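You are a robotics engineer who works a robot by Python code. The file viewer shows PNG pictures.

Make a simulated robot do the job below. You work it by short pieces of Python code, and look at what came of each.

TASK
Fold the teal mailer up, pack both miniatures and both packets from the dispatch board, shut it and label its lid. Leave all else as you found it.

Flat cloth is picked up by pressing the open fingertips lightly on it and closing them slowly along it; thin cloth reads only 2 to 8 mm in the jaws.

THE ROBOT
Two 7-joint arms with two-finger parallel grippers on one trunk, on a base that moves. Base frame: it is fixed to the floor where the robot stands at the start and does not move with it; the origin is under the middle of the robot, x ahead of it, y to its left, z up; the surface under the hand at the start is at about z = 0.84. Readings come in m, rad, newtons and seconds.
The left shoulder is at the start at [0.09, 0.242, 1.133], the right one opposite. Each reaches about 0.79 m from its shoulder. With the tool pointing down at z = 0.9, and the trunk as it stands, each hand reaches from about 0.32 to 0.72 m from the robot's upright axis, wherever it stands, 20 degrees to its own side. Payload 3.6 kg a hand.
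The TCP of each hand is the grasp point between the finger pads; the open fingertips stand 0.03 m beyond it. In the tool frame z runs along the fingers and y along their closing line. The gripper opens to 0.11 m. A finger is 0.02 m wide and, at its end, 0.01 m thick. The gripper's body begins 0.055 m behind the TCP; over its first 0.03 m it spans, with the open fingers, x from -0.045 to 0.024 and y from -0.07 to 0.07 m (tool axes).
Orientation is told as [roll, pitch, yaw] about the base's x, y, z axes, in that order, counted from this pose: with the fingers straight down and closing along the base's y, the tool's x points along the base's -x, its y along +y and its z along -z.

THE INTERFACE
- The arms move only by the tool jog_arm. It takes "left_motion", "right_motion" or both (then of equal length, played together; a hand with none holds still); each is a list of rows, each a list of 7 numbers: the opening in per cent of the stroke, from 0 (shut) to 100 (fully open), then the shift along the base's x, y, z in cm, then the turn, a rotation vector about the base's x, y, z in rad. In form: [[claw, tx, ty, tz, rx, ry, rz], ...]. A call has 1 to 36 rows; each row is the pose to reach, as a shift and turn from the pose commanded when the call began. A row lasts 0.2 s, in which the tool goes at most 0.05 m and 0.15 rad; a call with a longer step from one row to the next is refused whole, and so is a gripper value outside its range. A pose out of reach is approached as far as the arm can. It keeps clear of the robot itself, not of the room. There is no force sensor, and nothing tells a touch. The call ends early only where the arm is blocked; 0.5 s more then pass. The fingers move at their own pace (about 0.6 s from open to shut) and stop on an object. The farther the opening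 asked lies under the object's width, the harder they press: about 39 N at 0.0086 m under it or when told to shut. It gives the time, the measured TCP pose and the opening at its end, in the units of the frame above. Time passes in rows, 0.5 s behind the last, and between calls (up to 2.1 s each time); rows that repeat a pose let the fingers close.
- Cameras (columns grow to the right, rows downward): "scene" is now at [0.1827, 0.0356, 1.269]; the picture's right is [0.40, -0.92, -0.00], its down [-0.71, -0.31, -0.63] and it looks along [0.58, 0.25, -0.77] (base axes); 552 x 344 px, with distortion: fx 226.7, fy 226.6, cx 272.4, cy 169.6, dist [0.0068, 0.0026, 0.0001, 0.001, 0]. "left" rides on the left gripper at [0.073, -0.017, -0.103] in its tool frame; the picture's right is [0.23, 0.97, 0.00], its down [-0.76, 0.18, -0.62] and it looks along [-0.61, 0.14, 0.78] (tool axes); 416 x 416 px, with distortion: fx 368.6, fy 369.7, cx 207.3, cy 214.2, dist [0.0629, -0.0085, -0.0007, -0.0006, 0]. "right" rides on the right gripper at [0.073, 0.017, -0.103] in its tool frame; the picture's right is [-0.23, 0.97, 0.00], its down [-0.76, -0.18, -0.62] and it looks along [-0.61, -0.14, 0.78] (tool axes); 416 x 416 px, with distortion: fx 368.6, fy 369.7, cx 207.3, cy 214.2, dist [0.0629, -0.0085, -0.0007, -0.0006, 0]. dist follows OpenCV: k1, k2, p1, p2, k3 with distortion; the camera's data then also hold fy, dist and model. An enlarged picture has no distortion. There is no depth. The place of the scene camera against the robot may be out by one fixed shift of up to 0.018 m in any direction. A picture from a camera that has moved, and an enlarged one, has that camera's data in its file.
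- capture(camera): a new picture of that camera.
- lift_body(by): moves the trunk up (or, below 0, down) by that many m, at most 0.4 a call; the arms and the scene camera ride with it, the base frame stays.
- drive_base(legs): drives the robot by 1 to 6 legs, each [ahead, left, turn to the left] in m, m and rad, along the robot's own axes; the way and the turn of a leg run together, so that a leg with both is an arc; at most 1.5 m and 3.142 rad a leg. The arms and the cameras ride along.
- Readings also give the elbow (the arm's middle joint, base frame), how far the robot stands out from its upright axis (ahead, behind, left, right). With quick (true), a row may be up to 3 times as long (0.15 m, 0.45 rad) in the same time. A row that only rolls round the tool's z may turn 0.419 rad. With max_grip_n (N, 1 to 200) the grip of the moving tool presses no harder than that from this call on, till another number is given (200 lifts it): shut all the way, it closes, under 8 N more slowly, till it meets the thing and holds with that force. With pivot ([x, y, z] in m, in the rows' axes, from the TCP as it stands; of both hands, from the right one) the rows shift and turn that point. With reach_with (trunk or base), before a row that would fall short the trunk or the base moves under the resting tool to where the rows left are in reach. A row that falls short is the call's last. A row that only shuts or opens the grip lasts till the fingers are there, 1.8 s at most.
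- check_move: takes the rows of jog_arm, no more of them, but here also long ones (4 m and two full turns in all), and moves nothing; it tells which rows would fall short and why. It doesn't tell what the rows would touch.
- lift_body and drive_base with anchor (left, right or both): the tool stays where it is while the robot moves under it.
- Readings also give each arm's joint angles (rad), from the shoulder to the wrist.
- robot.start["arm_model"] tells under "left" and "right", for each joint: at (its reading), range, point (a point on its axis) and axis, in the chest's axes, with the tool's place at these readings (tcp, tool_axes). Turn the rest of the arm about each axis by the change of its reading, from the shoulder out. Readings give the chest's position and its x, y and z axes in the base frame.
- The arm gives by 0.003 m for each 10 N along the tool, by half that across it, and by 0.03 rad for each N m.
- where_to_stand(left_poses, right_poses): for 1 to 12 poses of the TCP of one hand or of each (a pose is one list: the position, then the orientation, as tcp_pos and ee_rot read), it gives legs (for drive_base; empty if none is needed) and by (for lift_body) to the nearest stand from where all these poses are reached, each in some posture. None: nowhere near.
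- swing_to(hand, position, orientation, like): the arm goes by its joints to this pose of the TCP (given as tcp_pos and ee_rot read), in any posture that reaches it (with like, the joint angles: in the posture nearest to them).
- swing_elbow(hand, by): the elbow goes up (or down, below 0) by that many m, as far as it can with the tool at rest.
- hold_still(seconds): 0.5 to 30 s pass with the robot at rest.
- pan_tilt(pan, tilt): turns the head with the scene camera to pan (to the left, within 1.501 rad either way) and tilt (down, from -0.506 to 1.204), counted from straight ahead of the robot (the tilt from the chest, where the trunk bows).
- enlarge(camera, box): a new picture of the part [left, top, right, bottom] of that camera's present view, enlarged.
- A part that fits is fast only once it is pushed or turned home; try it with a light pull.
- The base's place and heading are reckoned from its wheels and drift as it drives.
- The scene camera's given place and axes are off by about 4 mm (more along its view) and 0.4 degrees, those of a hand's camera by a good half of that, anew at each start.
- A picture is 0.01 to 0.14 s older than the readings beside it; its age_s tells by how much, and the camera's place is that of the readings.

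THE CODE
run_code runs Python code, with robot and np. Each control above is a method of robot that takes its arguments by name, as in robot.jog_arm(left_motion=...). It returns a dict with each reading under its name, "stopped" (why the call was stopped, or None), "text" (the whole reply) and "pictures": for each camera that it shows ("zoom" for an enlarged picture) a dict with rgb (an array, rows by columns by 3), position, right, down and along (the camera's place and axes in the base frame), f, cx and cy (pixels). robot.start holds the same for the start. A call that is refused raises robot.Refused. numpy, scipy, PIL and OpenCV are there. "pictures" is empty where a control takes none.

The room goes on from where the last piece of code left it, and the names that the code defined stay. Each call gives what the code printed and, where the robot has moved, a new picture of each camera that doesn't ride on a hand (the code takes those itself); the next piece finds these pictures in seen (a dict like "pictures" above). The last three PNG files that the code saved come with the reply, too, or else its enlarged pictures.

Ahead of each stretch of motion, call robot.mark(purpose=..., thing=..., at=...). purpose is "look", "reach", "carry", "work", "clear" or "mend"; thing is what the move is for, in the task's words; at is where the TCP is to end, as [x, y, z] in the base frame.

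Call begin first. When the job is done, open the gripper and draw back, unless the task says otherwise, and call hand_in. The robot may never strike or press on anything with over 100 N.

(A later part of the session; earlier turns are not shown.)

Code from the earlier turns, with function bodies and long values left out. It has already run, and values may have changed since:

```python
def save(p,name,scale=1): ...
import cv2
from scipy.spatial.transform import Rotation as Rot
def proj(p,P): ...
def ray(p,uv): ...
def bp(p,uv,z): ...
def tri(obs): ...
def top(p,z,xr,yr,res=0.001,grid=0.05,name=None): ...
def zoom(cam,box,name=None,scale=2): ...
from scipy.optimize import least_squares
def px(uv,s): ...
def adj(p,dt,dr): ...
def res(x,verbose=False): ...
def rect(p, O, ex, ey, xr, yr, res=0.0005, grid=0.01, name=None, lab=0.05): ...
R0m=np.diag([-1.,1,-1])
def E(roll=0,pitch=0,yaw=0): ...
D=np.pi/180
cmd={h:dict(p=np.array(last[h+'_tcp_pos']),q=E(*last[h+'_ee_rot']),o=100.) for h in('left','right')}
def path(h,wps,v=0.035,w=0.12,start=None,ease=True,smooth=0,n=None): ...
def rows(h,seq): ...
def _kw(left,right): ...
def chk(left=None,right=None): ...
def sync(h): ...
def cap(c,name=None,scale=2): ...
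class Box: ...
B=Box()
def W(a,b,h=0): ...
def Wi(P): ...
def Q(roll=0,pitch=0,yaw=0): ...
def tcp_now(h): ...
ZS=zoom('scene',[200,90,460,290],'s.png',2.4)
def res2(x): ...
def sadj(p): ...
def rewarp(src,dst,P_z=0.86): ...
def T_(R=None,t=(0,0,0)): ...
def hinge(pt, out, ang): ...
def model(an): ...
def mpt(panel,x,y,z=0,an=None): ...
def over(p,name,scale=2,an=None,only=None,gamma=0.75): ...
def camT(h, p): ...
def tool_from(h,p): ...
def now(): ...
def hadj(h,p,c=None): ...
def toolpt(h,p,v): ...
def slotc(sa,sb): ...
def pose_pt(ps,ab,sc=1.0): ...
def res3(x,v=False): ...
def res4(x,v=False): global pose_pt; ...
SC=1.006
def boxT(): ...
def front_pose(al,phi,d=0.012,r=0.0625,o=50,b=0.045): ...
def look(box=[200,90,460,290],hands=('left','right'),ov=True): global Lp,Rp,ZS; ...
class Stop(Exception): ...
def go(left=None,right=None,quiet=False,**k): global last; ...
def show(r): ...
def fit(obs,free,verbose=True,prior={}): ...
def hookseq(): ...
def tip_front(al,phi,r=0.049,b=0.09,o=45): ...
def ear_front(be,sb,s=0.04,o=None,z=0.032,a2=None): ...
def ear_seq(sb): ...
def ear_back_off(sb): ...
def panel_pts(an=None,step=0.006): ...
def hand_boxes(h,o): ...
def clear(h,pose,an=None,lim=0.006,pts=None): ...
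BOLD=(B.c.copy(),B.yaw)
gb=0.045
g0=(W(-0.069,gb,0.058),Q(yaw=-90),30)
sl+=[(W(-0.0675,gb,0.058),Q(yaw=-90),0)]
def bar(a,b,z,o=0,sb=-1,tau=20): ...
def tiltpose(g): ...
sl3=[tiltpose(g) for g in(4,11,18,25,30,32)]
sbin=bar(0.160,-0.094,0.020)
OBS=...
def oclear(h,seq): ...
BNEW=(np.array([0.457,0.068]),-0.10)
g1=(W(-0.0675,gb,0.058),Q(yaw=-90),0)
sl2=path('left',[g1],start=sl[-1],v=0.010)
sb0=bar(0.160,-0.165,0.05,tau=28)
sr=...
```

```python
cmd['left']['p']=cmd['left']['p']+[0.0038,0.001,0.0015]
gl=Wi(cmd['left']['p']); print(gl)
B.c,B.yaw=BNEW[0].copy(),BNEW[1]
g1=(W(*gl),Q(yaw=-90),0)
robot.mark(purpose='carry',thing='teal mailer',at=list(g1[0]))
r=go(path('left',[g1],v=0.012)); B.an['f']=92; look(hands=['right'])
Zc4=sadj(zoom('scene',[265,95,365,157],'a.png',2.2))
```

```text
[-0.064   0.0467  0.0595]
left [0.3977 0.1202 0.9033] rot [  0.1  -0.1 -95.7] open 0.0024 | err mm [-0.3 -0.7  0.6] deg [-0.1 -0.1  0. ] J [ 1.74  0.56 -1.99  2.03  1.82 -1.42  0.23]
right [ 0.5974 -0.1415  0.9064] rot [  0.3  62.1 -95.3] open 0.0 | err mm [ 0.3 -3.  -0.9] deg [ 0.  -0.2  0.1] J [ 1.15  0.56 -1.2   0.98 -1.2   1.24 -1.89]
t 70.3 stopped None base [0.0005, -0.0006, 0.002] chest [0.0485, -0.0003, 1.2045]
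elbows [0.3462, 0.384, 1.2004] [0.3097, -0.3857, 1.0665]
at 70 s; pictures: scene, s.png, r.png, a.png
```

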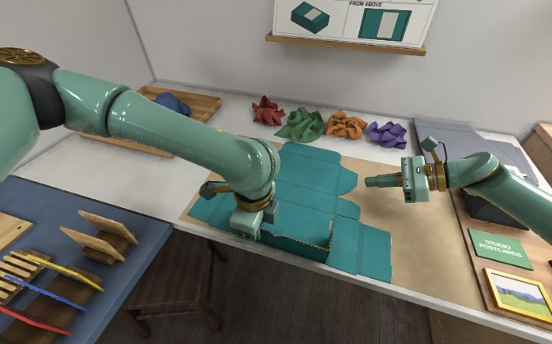

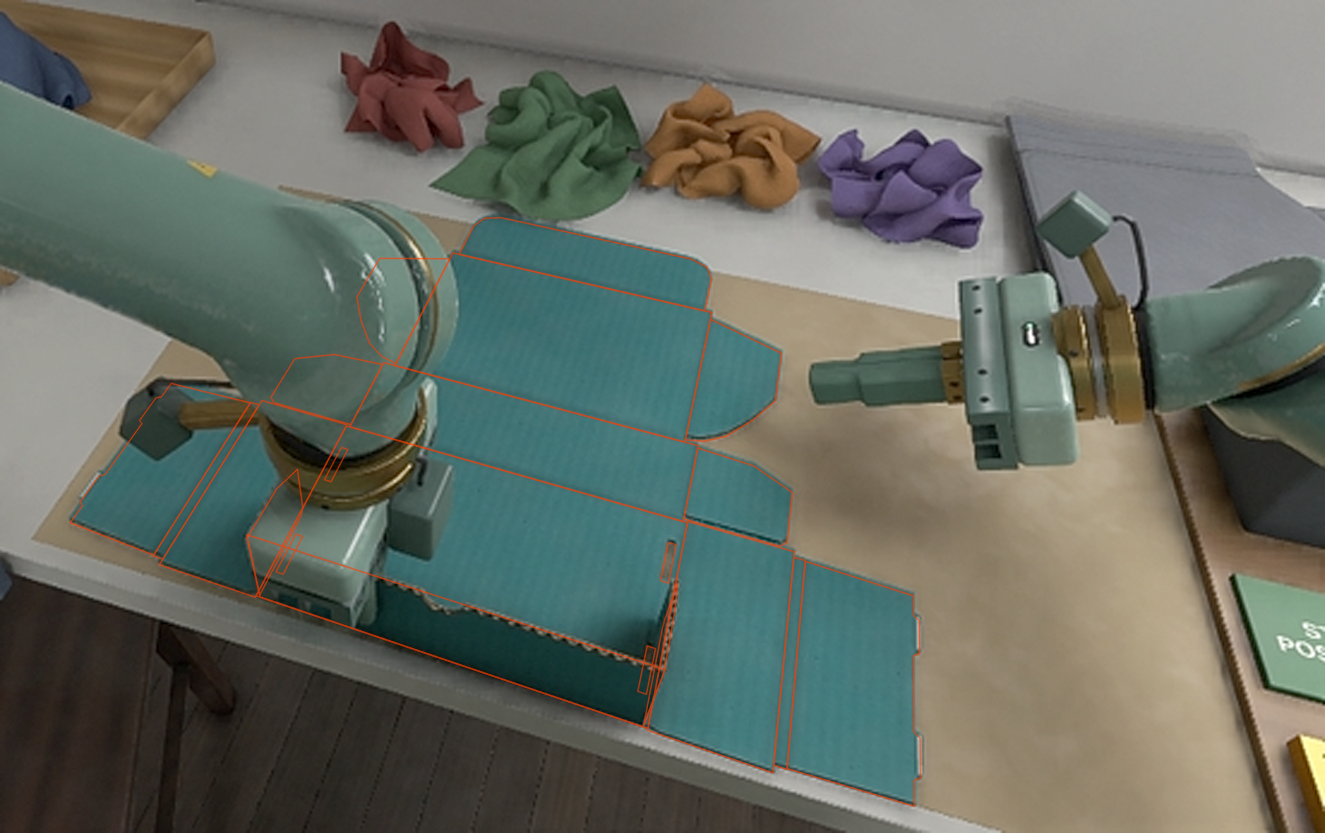

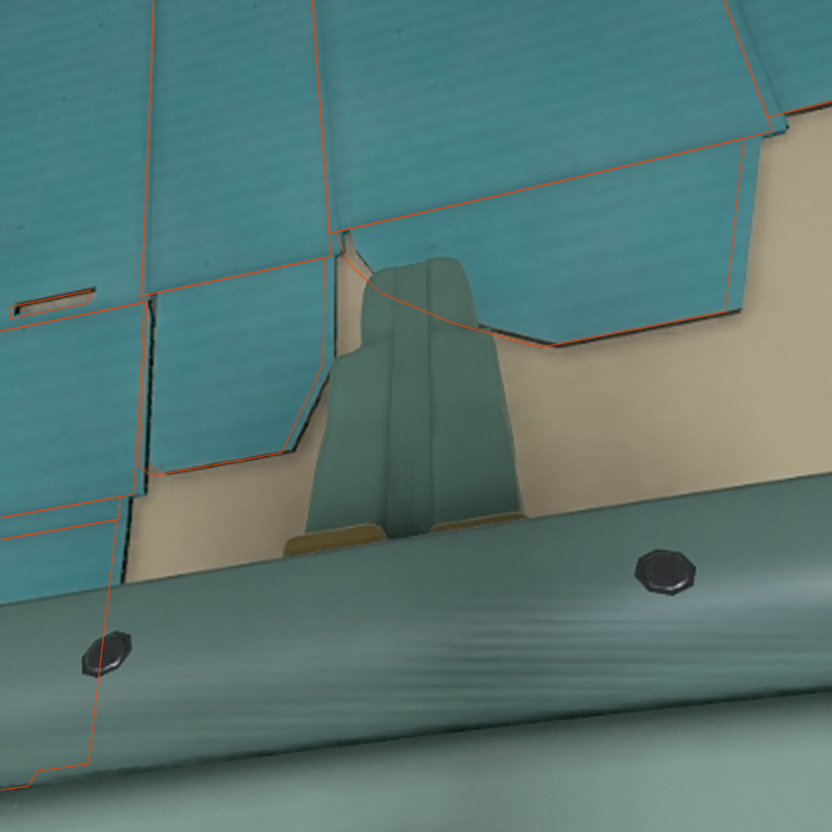

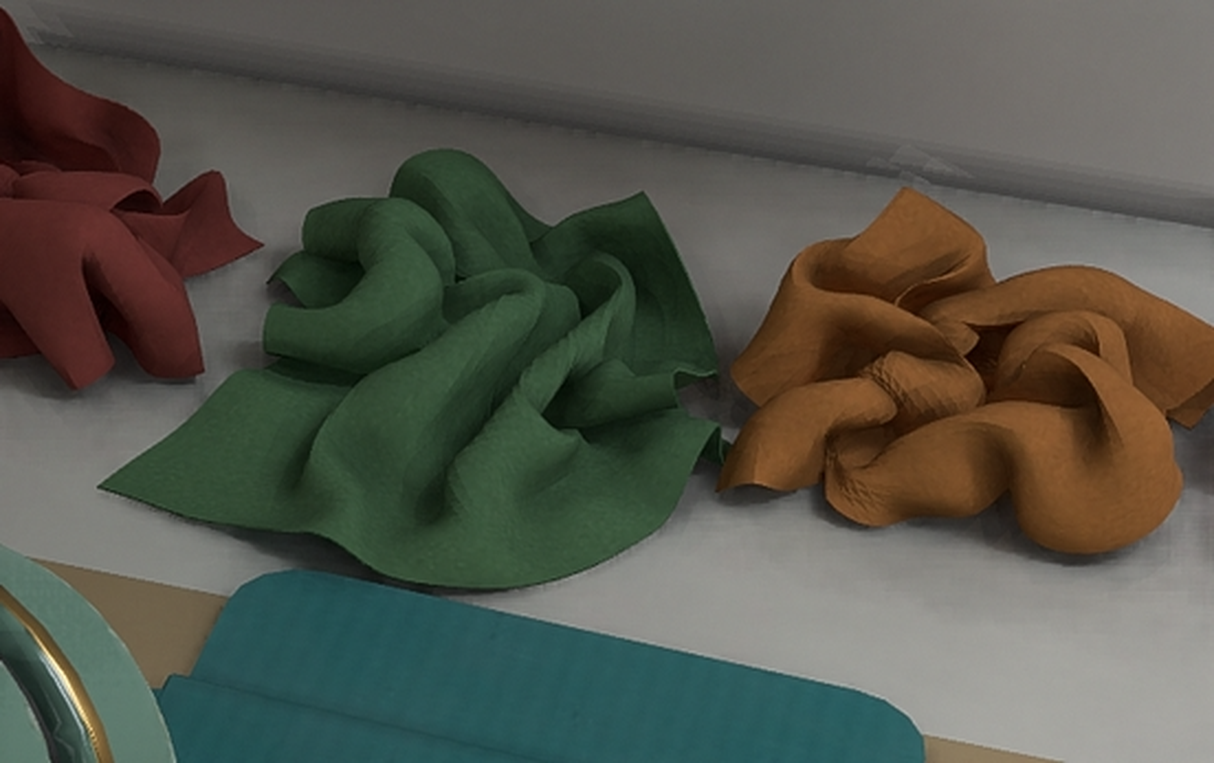

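```python
def tiltpose(g):
    piv=W(-0.0665,gb,-0.001); Rr=Rot.from_rotvec(E(0,0,B.yaw).apply([0,-g*D,0]))
    return (piv+Rr.apply(g1[0]-piv)+[0,0,0.001*min(1,g/10)],Rr*g1[1],0)
def settilt(g,roll=0):
    B.tilt=T_(t=(-0.0665,0,0))@T_(Rot.from_euler('xy',[roll*D,-g*D]).as_matrix())@T_(t=(0.0665,0,0))
sl=[tiltpose(g) for g in(3,9,16,23,29,32)]
robot.mark(purpose='work',thing='lid of the teal mailer',at=list(sl[-1][0]))
r=go(sl); settilt(17); B.an.update(f=75,b=-3,lid=-2); look(hands=['right'])
```

```text
left [0.3626 0.1246 0.8945] rot [ 32.1   0.  -95.5] open 0.0024 | err mm [-3.1  0.5 -1.4] deg [-0.  -0.1  0.2] J [ 1.64  0.56 -2.16  2.42  1.03 -1.72  0.96]
right [ 0.5972 -0.14    0.907 ] rot [  0.3  62.1 -95.3] open 0.0 | err mm [ 0.1 -1.5 -0.3] deg [ 0.  -0.2  0.1] J [ 1.15  0.56 -1.2   0.98 -1.2   1.24 -1.89]
t 71.8 stopped None base [0.0005, -0.0006, 0.002] chest [0.0484, -0.0004, 1.205]
elbows [0.3418, 0.3877, 1.1695] [0.3065, -0.3841, 1.0673]
at 72 s; pictures: scene, s.png, r.png
```

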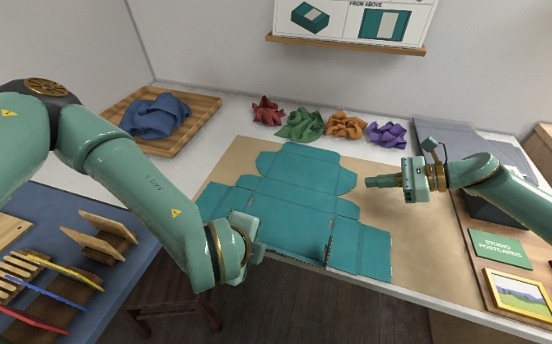

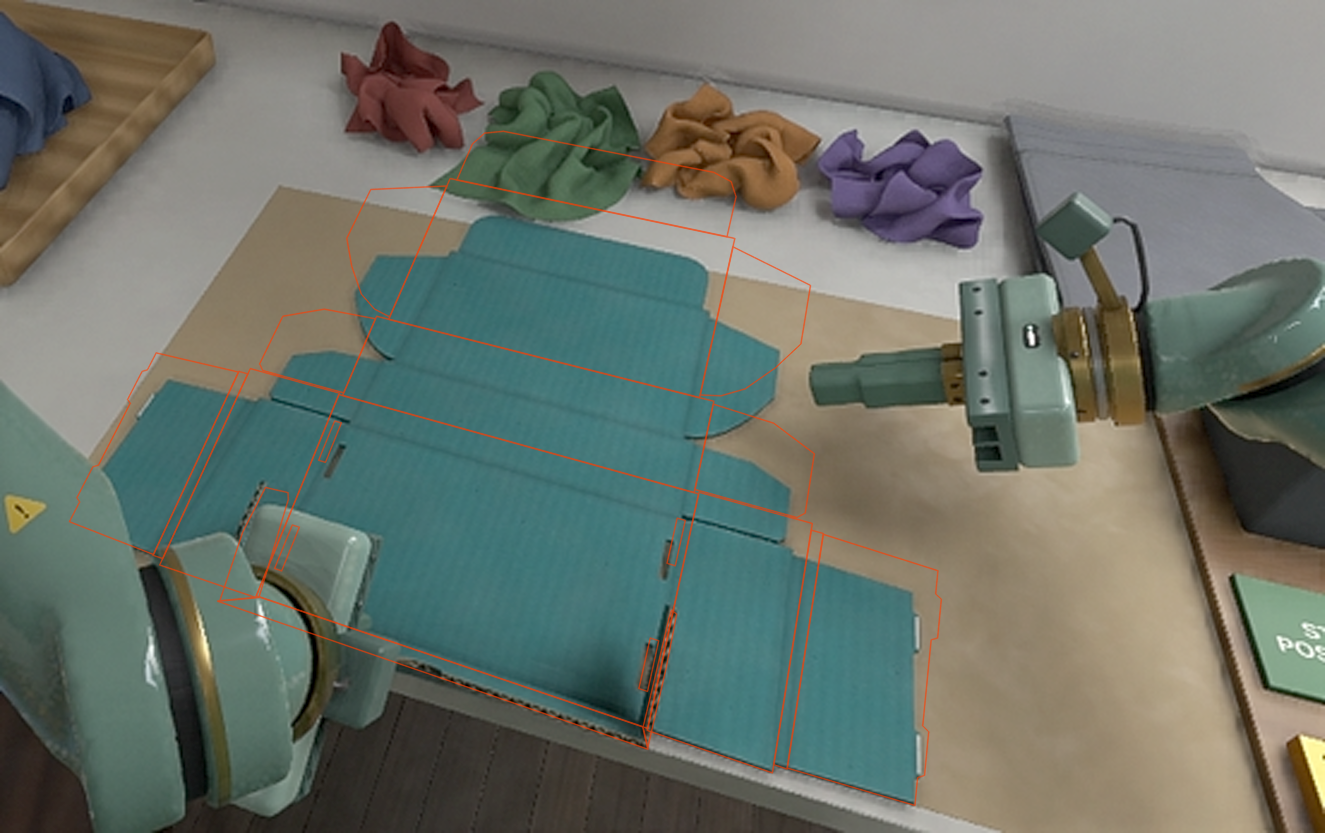

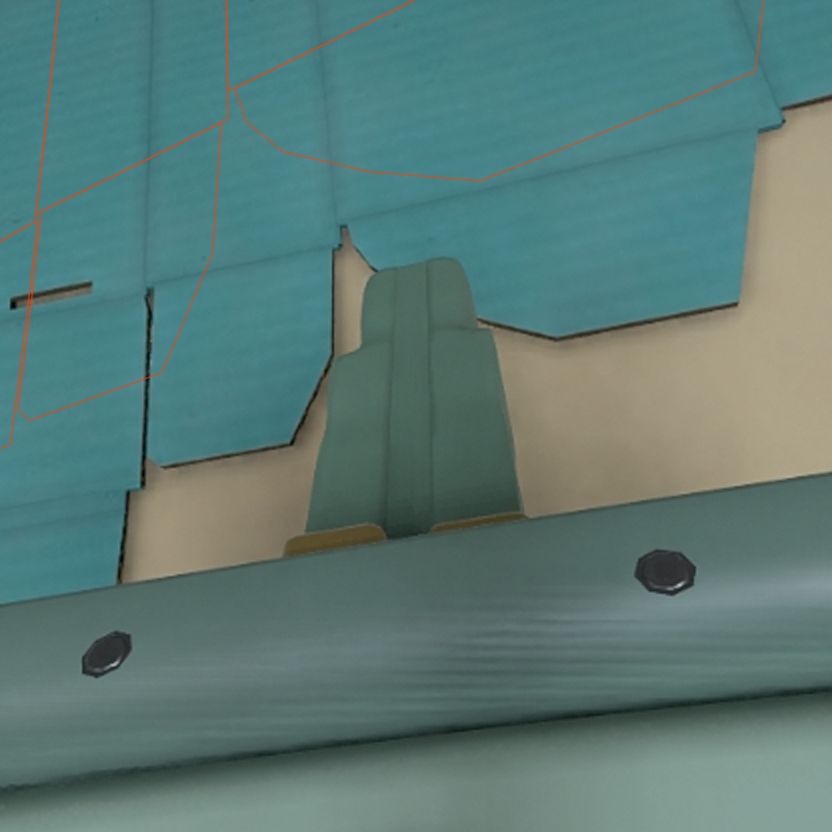

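```python
del B.tilt
B.yaw=-0.064; 
edge_x=lambda y:0.3868+0.062*(y-0.1968)
B.c=np.array([edge_x(0.07)+0.0665-0.035,0.068]); print(B.c)
def Lpose(gh,gbase,dz=0.0):
    # hand tilted gh about the front crease; base see-sawed gbase about the table edge (a=-0.0315)
    piv=W(-0.0665,gb,-0.001); p0=W(*gl); ax=E(0,0,B.yaw).apply([0,-1,0]); Rr=Rot.from_rotvec(ax*gh*D)
    e=W(-0.0315,gb,-0.002); piv2=e+Rot.from_rotvec(ax*gbase*D).apply(piv-e)
    return (piv2+Rr.apply(p0-piv)+[0,0,dz],Rr*Q(yaw=-90),0)
sl=path('left',[Lpose(20,0,0.001),Lpose(22,8),Lpose(27,24)],v=0.012,smooth=0.4)
chk(sl); print(len(sl),sl[-1][0])
```

```text
[0.4104 0.068 ]
every row is in reach
6 [0.3245 0.1203 0.8829]
at 72 s; pictures: scene
```

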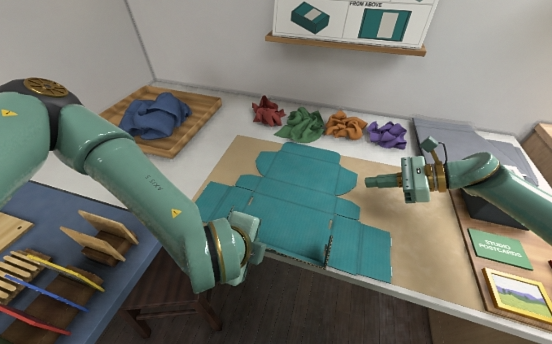

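```python
B.c=np.array([edge_x(0.06)+0.0665-0.035,0.060])
sl=path('left',[Lpose(20,0,0.001),Lpose(22,8),Lpose(27,24)],v=0.009,smooth=0.4)
robot.mark(purpose='mend',thing='lid of the teal mailer',at=list(sl[-1][0]))
def settilt(g,pa=-0.0315):
    B.tilt=T_(t=(pa,0,-0.002))@T_(Rot.from_euler('y',-g*D).as_matrix())@T_(t=(-pa,0,0.002))
r=go(sl); settilt(24); B.an.update(f=87,b=-22,lid=-12); look(hands=['right'])
```

```text
left [0.3216 0.1115 0.8828] rot [ 26.9  -0.1 -93.3] open 0.0024 | err mm [-2.3 -0.8 -0.1] deg [-0.   0.1  0.3] J [ 1.6   0.46 -2.17  2.46  1.14 -1.81  1.14]
right [ 0.5969 -0.1399  0.907 ] rot [  0.3  62.1 -95.3] open 0.0 | err mm [-0.2 -1.4 -0.3] deg [ 0.  -0.2  0.1] J [ 1.15  0.56 -1.2   0.98 -1.2   1.24 -1.89]
t 73.7 stopped None base [0.0005, -0.0006, 0.002] chest [0.0481, -0.0003, 1.205]
elbows [0.356, 0.3588, 1.1546] [0.3065, -0.3841, 1.0673]
at 74 s; pictures: scene, s.png, r.png
```

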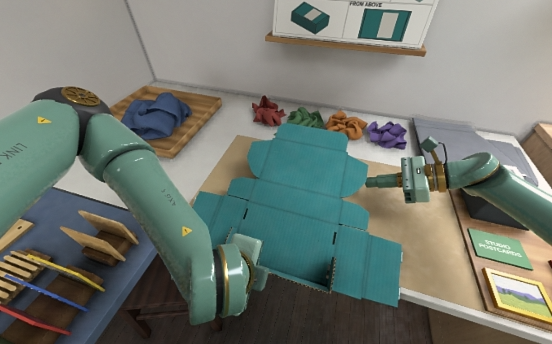

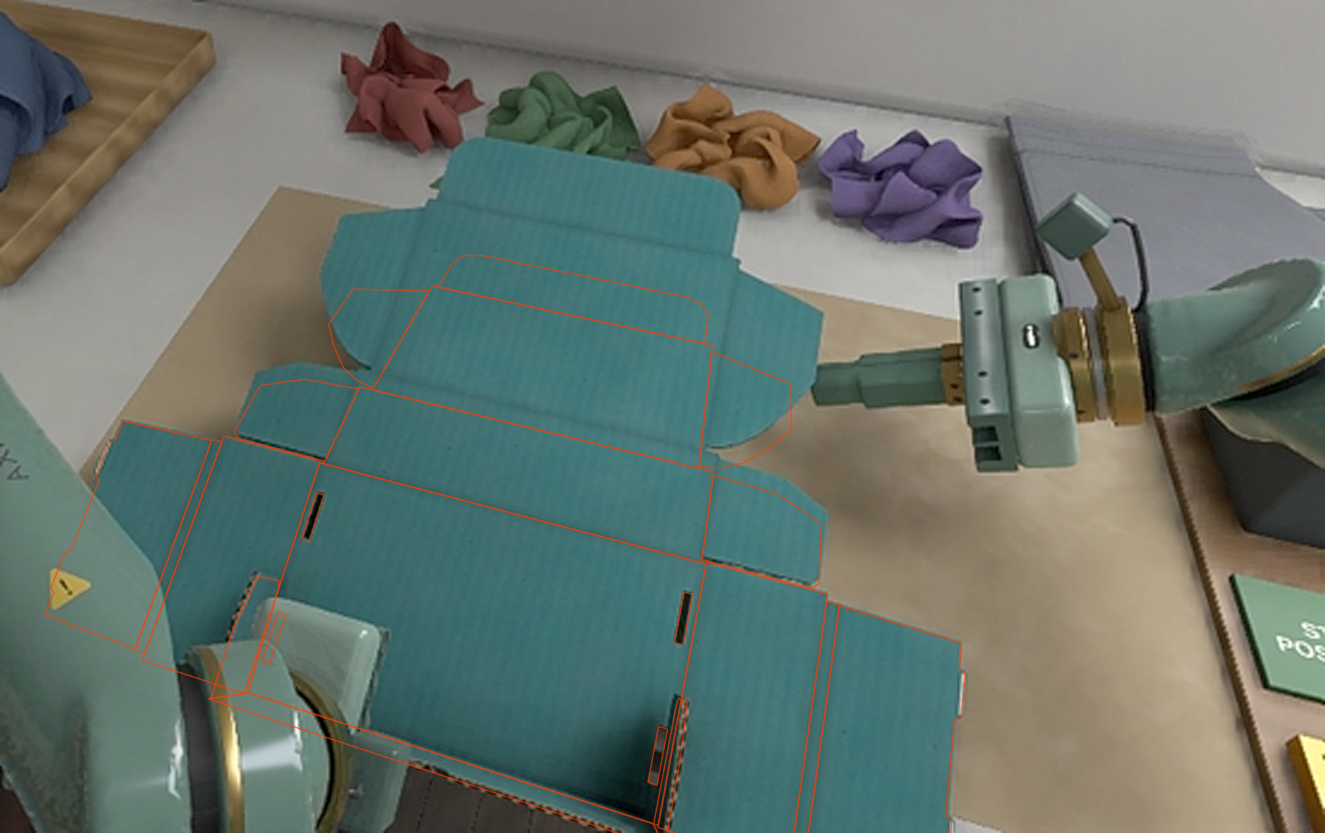

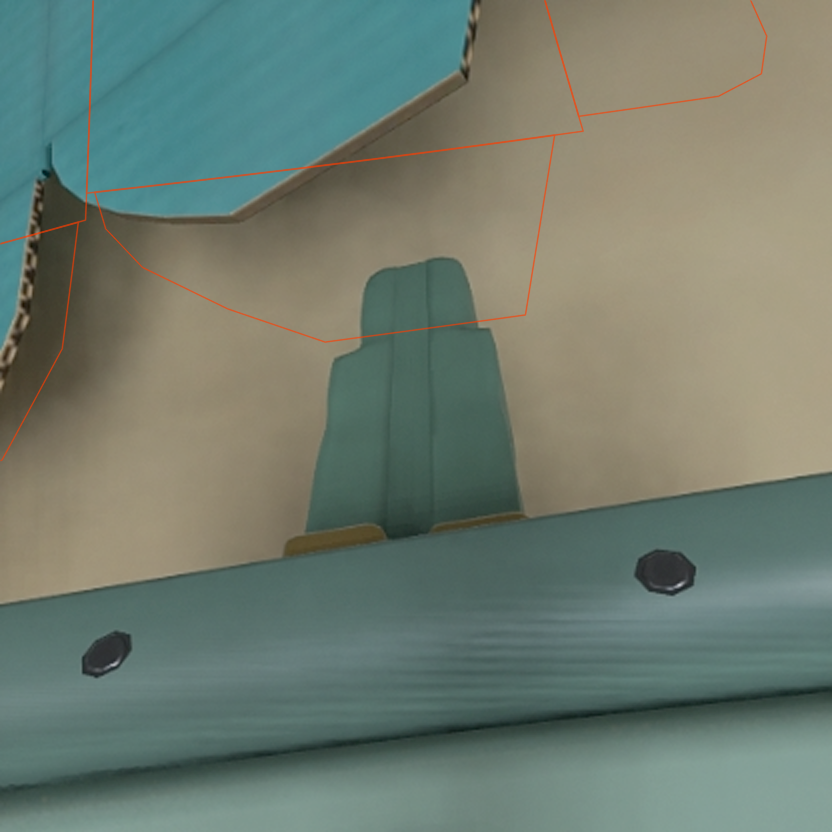

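```python
B.an.update(b=-3,lid=-2)
fit([(ZS,2.4,'base',(0.03475,-0.1065),(683,617)),(ZS,2.4,'base',(0.03475,0.1065),(313,516)),(ZS,2.4,'ir',(0.06,0.06),(961,642)),(ZS,2.4,'il',(0.06,-0.06),(122,420)),
 (ZS,2.4,'wr',(0.0525,0.103),(823,313)),(ZS,2.4,'wl',(0.0525,-0.103),(341,215)),(ZS,2.4,'br',(0.061,0.044),(828,511)),(ZS,2.4,'bl',(0.061,-0.044),(256,372)),
 (Rp,2,'wr',(0.0525,0.103),(463,70)),(Rp,2,'wr',(0.0525,0.056),(233,215))],['x','y','yaw','b','lid'])
over(ZS,'s.png',2.4); over(Rp,'r.png')
for x in(0,0.03,0.0615): print(np.round(Wi(mpt('b',x,-0.1)),3))
for x in(0.02,0.04): print(np.round(Wi(mpt('lid',x,-0.1)),3))
```

```text
{'x': 0.412, 'y': 0.0597, 'yaw': -0.0592, 'b': -7.1611, 'lid': 3.6187} res [[0.3, -1.4], [0.3, -0.9], [-0.2, -2.2], [0.5, -0.2], [-1.2, 0.1], [0.5, 1.5], [-0.6, -0.3], [0.3, 0.7], [-0.1, -0.0], [-0.9, 0.5]]
[ 0.057 -0.101  0.04 ]
[ 0.086 -0.101  0.048]
[ 0.116 -0.101  0.058]
[ 0.135 -0.101  0.065]
[ 0.154 -0.101  0.072]
at 74 s; pictures: s.png, r.png
```

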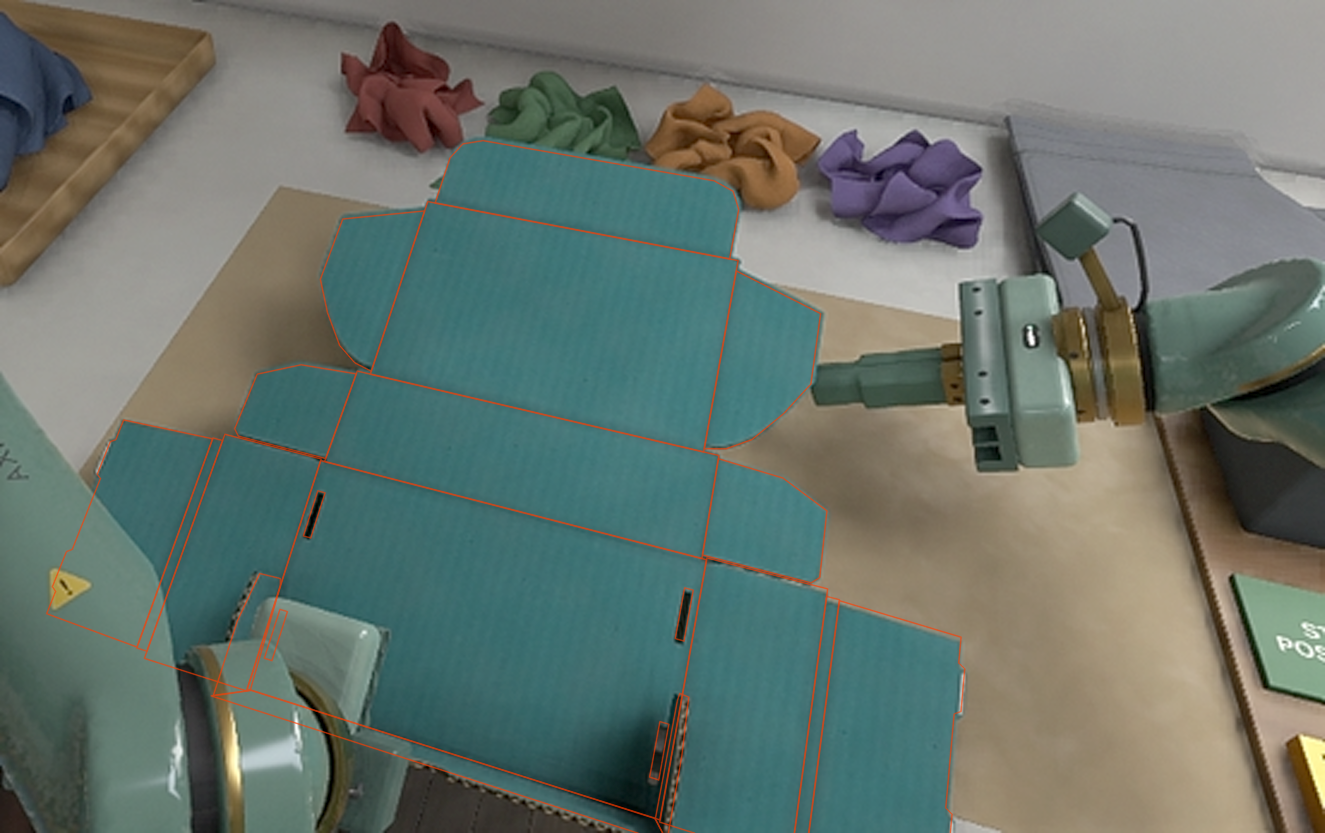

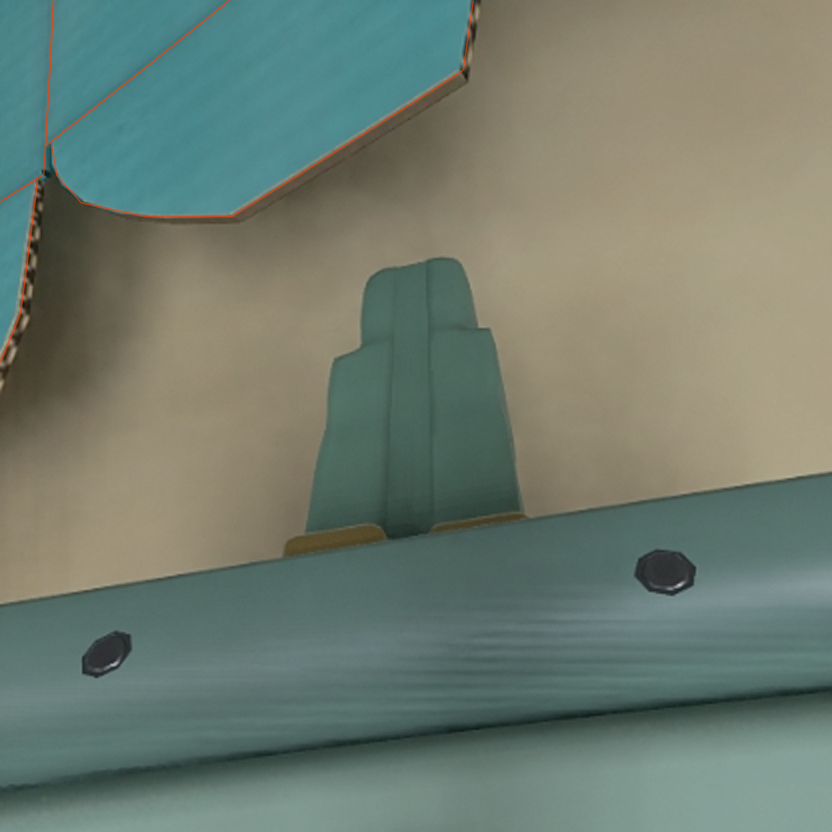

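```python
ins=bar(0.152,-0.095,0.022)
sr=path('right',[bar(0.165,-0.135,0.028,tau=22),ins],v=0.02,smooth=0.4)
for p in sr: print(clear('right',p,lim=0.004),end=' ')
print(oclear('right',sr))
robot.mark(purpose='reach',thing='lid of the teal mailer',at=list(ins[0]))
r=go(right=sr); look(hands=['right'])
```

```text
{} {} {} {} {} {'body:br': 2} {'dispenser': 0.002, 'stand': 0.453, 'tray': 0.481, 'zmin': 0.852}
left [0.3218 0.1116 0.8828] rot [ 26.8  -0.1 -93.3] open 0.0024 | err mm [-2.1 -0.7 -0.1] deg [-0.   0.2  0.3] J [ 1.6   0.46 -2.17  2.45  1.15 -1.81  1.13]
right [ 0.5558 -0.0724  0.8752] rot [  0.2  70.  -93.2] open 0.0 | err mm [-0.7 -0.1 -0.3] deg [ 0.  -0.1  0.1] J [ 0.99  0.49 -1.14  1.08 -1.13  1.11 -1.93]
t 75.3 stopped None base [0.0005, -0.0006, 0.002] chest [0.0481, -0.0003, 1.205]
elbows [0.356, 0.3588, 1.1546] [0.2941, -0.3664, 1.0292]
at 75 s; pictures: scene, s.png, r.png
```

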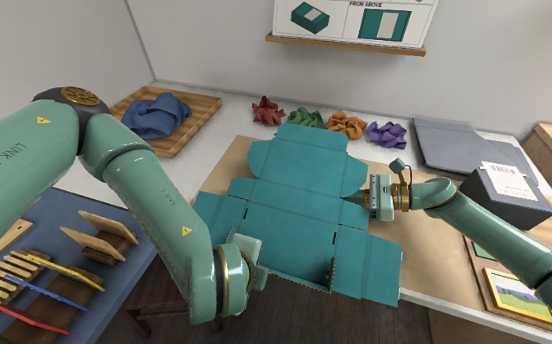

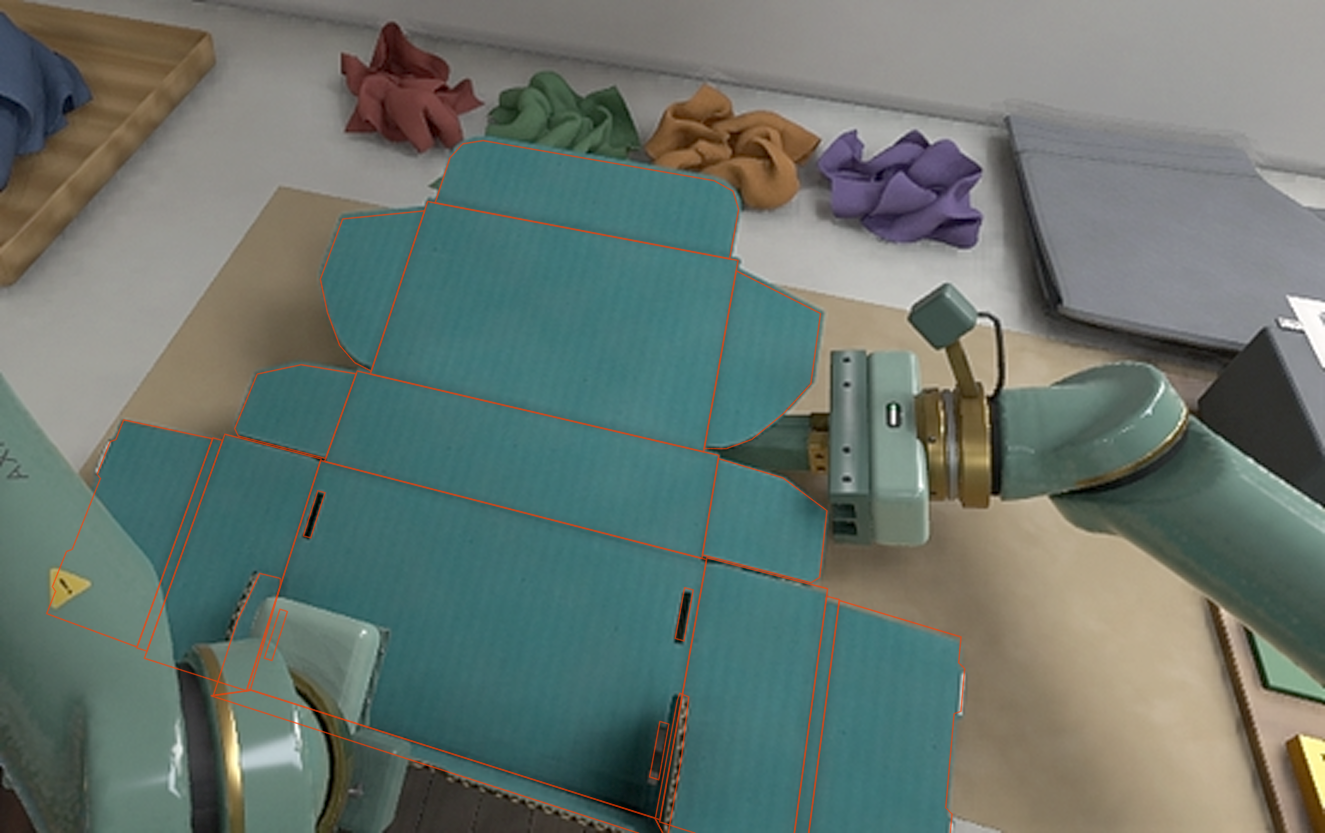

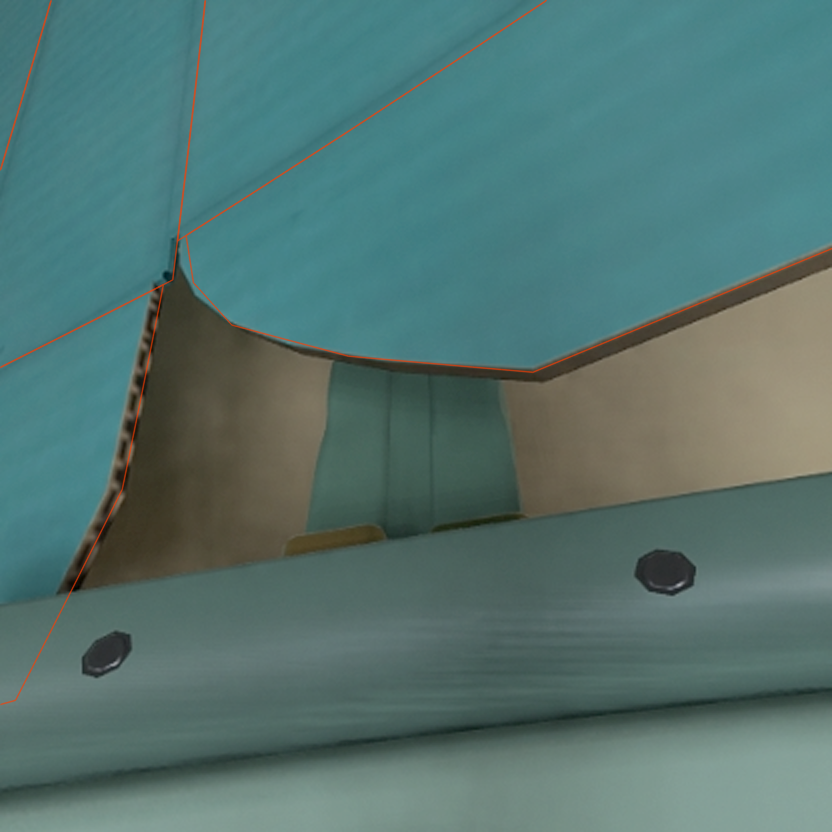

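```python
B.c=np.array([edge_x(0.06)+0.0665-0.035,0.060]); B.yaw=-0.064
w1=Lpose(20,9); w2=Lpose(14,0,0.001)
del B.tilt
B.c=np.array([0.460,0.058])
w3=Lpose(6,0,0.0005); w4=Lpose(-1.5,0,-0.003)
sl=path('left',[w1,w2,w3,w4],v=0.011,w=0.08,smooth=0.3)
ins2=bar(0.156,-0.094,0.022)
# right hand keeps pace with the front crease
def crease_x(p,q): return (p+q.apply([0,0,-1.])*(gl[2]+0.001))[0]
x0=crease_x(cmd['left']['p'],cmd['left']['q']); x1=crease_x(*sl[-1][:2]); p0=cmd['right']['p'].copy()
sr=[(p0+(ins2[0]-p0)*np.clip((crease_x(p,q)-x0)/(x1-x0),0,1),ins2[1],0) for p,q,o in sl]
print(len(sl),oclear('right',sr)); c=chk(sl,sr)
assert 'every row' in c['text'] and oclear('right',sr)['dispenser']>0.02
robot.mark(purpose='carry',thing='teal mailer',at=list(sl[-1][0]))
r=go(sl,sr); B.an.update(f=93,b=18,lid=2,wr=18); look(hands=['right'])
```

```text
11 {'dispenser': 0.04, 'stand': 0.454, 'tray': 0.481, 'zmin': 0.852}
every row is in reach
left [0.3987 0.1069 0.9035] rot [ -0.2  -0.7 -93.4] open 0.0025 | err mm [-2.  -1.7  3.9] deg [-0.8 -1.3  0.3] J [ 1.71  0.53 -1.95  2.    1.83 -1.44  0.28]
right [ 0.6067 -0.072   0.8756] rot [  0.5  70.  -93.1] open 0.0 | err mm [-1.2  1.9  0.1] deg [-0.1 -0.2  0.1] J [ 1.13  0.28 -1.16  0.59 -1.14  1.36 -2.17]
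t 77.8 stopped None base [0.0005, -0.0006, 0.002] chest [0.0478, -0.0009, 1.2053]
elbows [0.3477, 0.3764, 1.1939] [0.33, -0.2981, 1.0472]
at 78 s; pictures: scene, s.png, r.png
```

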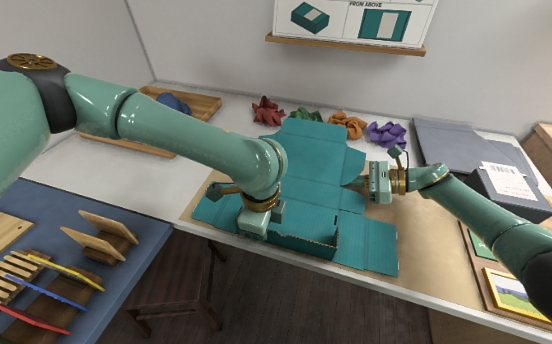

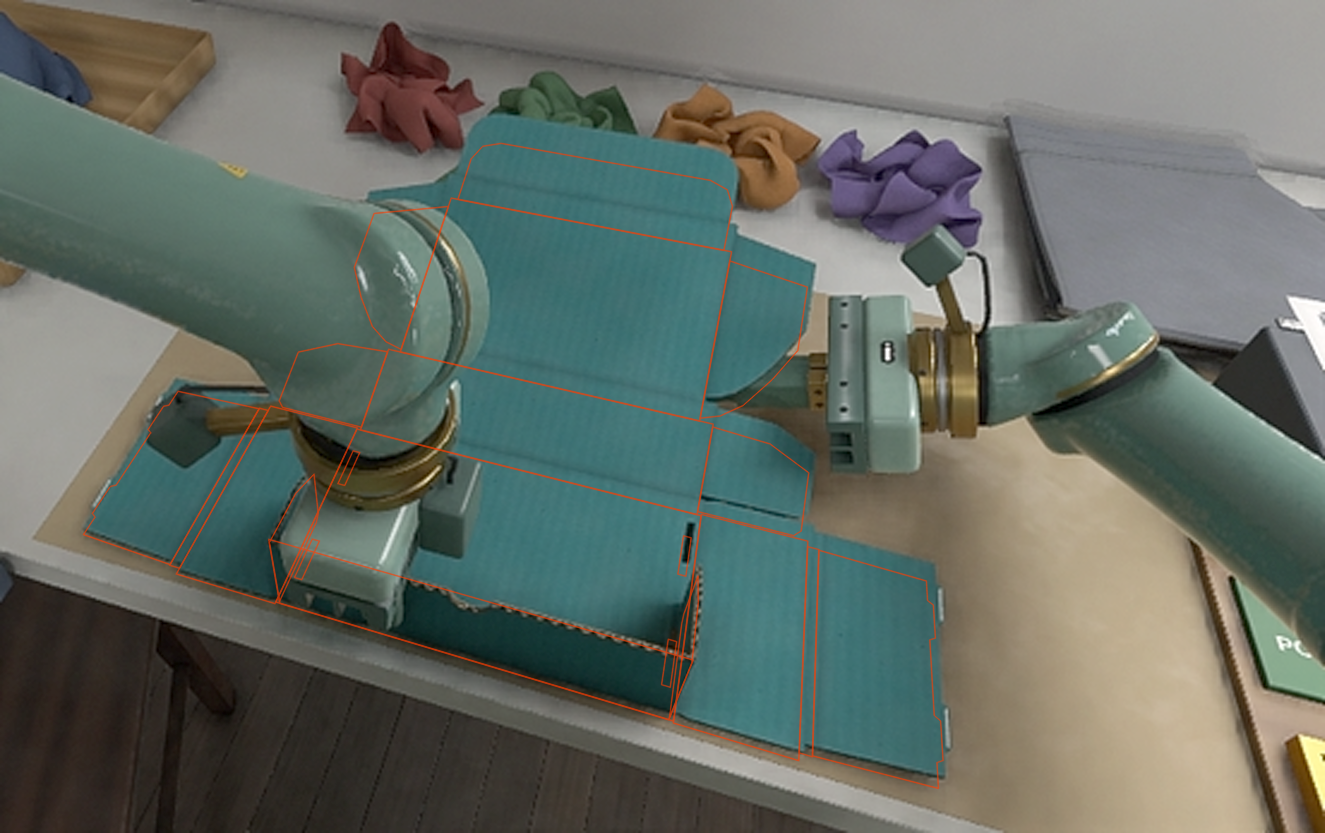

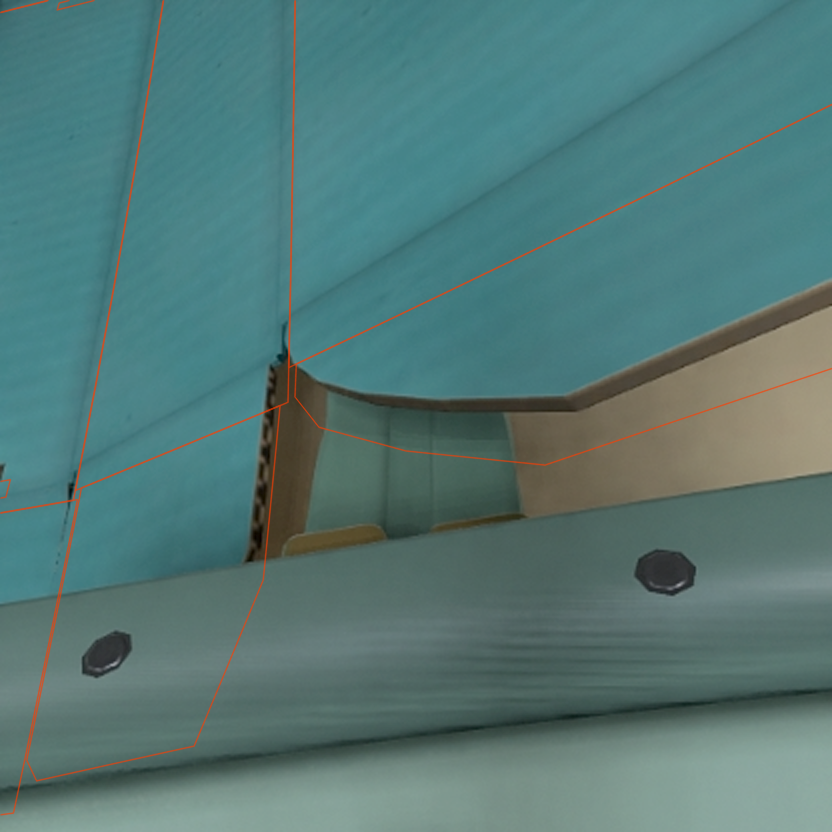

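```python
def fit(obs,free,verbose=True):
    def get(k): return {'x':B.c[0],'y':B.c[1],'yaw':B.yaw}[k] if k in('x','y','yaw') else B.an.get(k,0.)
    def put(v):
        for k,t in zip(free,v):
            if k=='x': B.c[0]=t
            elif k=='y': B.c[1]=t
            elif k=='yaw': B.yaw=t
            else: B.an[k]=t
    def f(v):
        put(v); return np.concatenate([proj(p,mpt(pn,*xy))-px(uv,s) for p,s,pn,xy,uv in obs])
    s=least_squares(f,[get(k) for k in free],x_scale=[0.001 if k in('x','y') else 0.01 if k=='yaw' else 1 for k in free]); e=f(s.x)
    if verbose: print({k:round(float(t),4) for k,t in zip(free,s.x)},'res',np.round(e.reshape(-1,2),1).tolist())
def boxT():
    t=T_(t=(-0.0665,0,B.an.get('dz',0)/1000))@T_(Rot.from_euler('xy',[B.an.get('roll',0)*D,-B.an.get('tilt',0)*D]).as_matrix())@T_(t=(0.0665,0,0))
    return T_(Rot.from_euler('z',B.yaw).as_matrix(),(B.c[0],B.c[1],B.z))@t@np.diag([SC,SC,SC,1])
B.an.update(tilt=5,f=95,b=15,lid=3,wr=8)
fit([(ZS,2.4,'base',(0.03475,-0.1065),(688,543)),(ZS,2.4,'ir',(0.06,0.06),(935,565)),(ZS,2.4,'ir',(0.06,-0.06),(944,777)),(ZS,2.4,'il',(0.06,-0.06),(177,379)),(ZS,2.4,'il',(0.06,0.06),(83,533)),
 (ZS,2.4,'wr',(0.0525,0.103),(815,265)),(ZS,2.4,'lid',(0.1285,-0.1017),(737,227)),(ZS,2.4,'wl',(0.0525,-0.103),(369,191)),(ZS,2.4,'br',(0.061,0.044),(815,459)),(ZS,2.4,'f',(0.0625,0.1103),(693,657)),(ZS,2.4,'f',(0,0.1103),(672,714)),
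 (Rp,2,'wr',(0.0525,0.056),(570,397)),(Rp,2,'lid',(0,-0.1017),(287,322)),(Rp,2,'b',(0,-0.1103),(75,472))],['x','y','yaw','tilt','roll','f','b','lid','wr'])
over(ZS,'s.png',2.4); over(Rp,'r.png'); print(clear('right',(cmd['right']['p'],cmd['right']['q'],0))); now()
```

```text
{'x': 0.4647, 'y': 0.0564, 'yaw': -0.0515, 'tilt': 4.1373, 'roll': 0.3214, 'f': 93.3637, 'b': 17.7268, 'lid': 1.2484, 'wr': 16.5285} res [[0.4, -0.7], [-1.6, -0.9], [-1.4, -1.2], [-0.3, 0.3], [1.5, -0.7], [-0.7, 0.2], [-0.6, 0.3], [0.6, 0.6], [-0.5, -2.0], [2.2, 0.2], [0.7, -1.8], [-0.5, 0.4], [-0.7, 0.9], [-0.2, -1.0]]
{'f+:wr': 6, 'f-:lid': 2, 'f-:wr': 2, 'F+:wr': 3, 'F-:wr': -1}
left [0.4001 0.1071 0.9019] err mm [-0.7 -1.5  2.3] deg [-0.5 -1.2  0.4]
right [ 0.6068 -0.0735  0.8748] err mm [-1.   0.4 -0.6] deg [ 0.1 -0.2  0.2]
at 78 s; pictures: s.png, r.png
```

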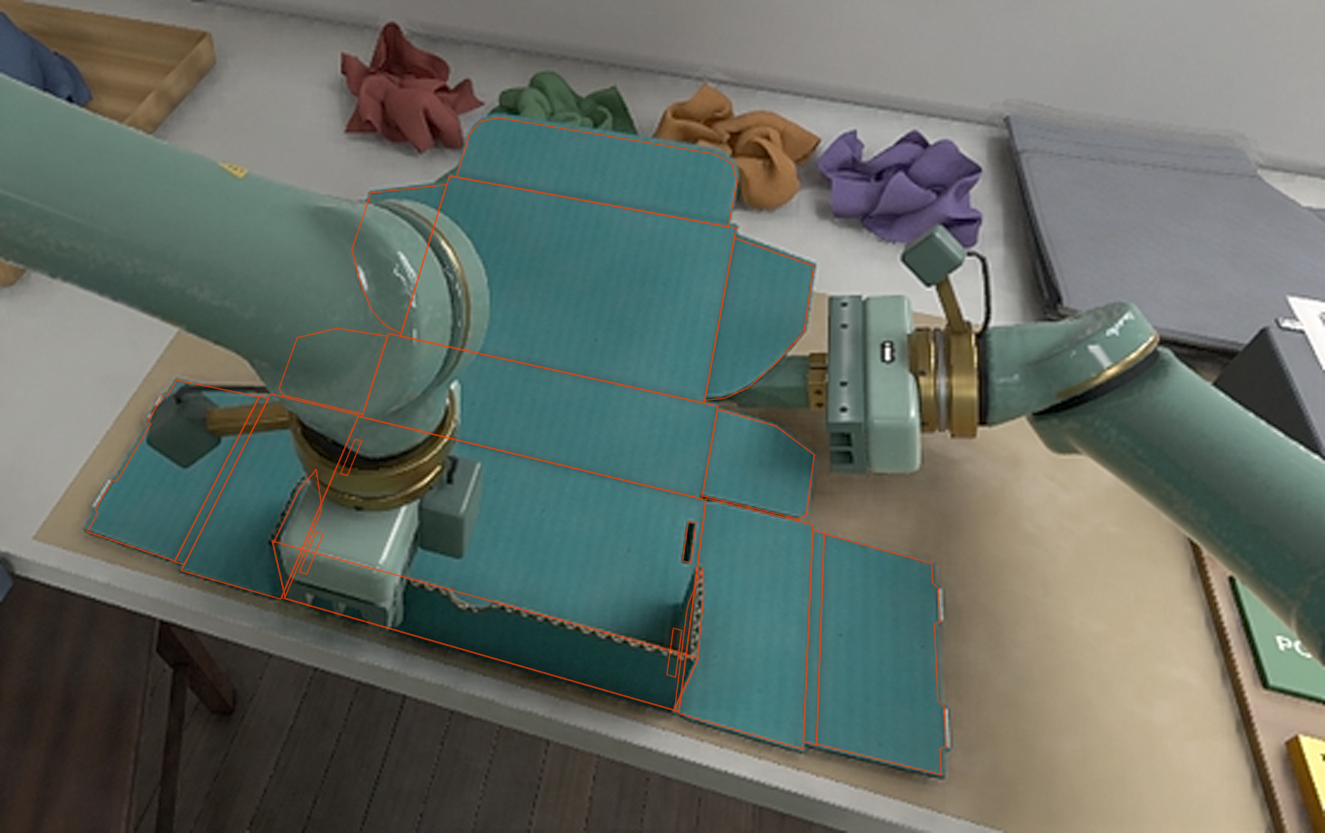

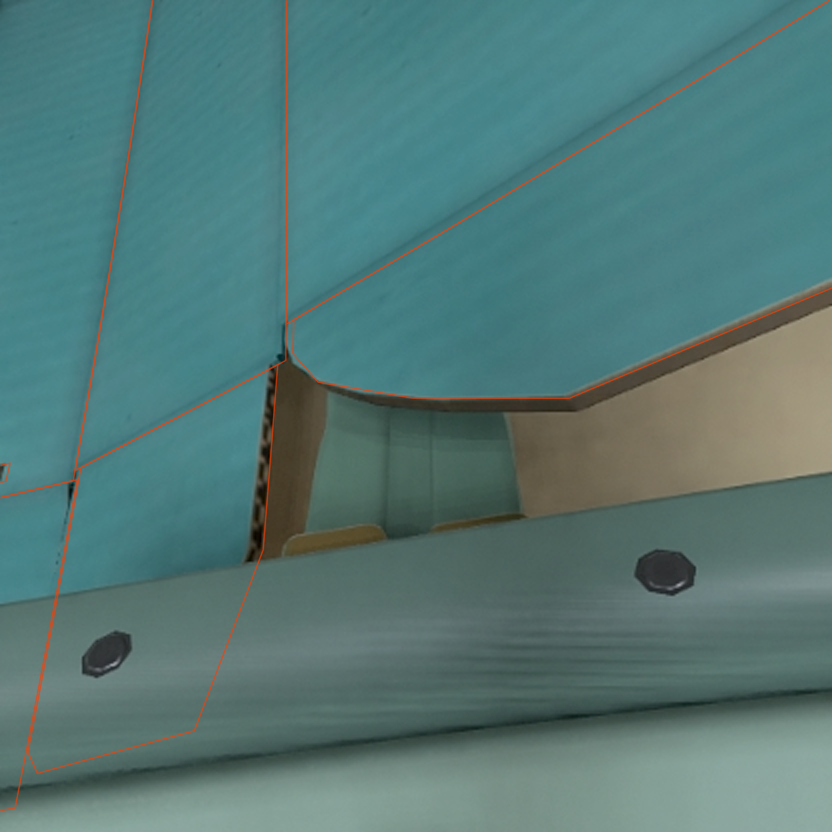

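```python
def lean_about(pose,piv,deg):
    Rr=Rot.from_rotvec(E(0,0,B.yaw).apply([0,deg*D,0])); return (piv+Rr.apply(pose[0]-piv),Rr*pose[1],pose[2])
L_hold=(cmd['left']['p'].copy(),cmd['left']['q'],0); pivL=W(-0.0665,0.047,-0.003)
def back_bar(th,r,sb=-1,b=0.093):
    u=np.array([np.cos(th*D),np.sin(th*D)]); n=np.array([np.sin(th*D),-np.cos(th*D)])
    c=np.array([0.0664,0])+r*u+(0.002+0.01*(abs(n[0])+0.94*abs(n[1])))*n
    return bar(c[0],sb*b,c[1],sb=sb)
sr=[back_bar(th,r) for th,r in((25,0.088),(33,0.082),(43,0.073),(54,0.063),(65,0.055),(76,0.049),(86,0.047),(90,0.046))]
print(np.round(Wi(cmd['right']['p']),3),[np.round(Wi(p[0]),3) for p in sr[:2]])
sl=[lean_about(L_hold,pivL,g) for g in(2,4,5.5)]
c=chk(sl,sr); assert 'every row' in c['text']
robot.mark(purpose='work',thing='back wall of the teal mailer',at=list(sr[-1][0]))
r=go(sl,sr); B.an.update(tilt=0,roll=0,b=90,lid=3,wr=3); look(hands=['right'])
```

```text
[ 0.15  -0.123  0.032] [array([ 0.152, -0.121,  0.034]), array([ 0.144, -0.121,  0.042])]
every row is in reach
left [0.4025 0.108  0.9036] rot [ -5.3   0.1 -93.8] open 0.0033 | err mm [-3.9 -0.3  4.3] deg [ 0.  -1.7 -0.1] J [ 1.7   0.5  -1.94  1.9   1.97 -1.48  0.18]
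right [ 0.5372 -0.0703  0.9026] rot [  0.7  70.2 -92.2] open 0.0 | err mm [ 0.5 -1.6  3.1] deg [ 0.2 -0.3  0. ] J [ 0.98  0.57 -1.13  1.26 -1.15  1.04 -1.8 ]
t 79.9 stopped None base [0.0005, -0.0006, 0.002] chest [0.0473, -0.0007, 1.2053]
elbows [0.3534, 0.368, 1.1969] [0.2844, -0.3873, 1.0306]
at 80 s; pictures: scene, s.png, r.png
```

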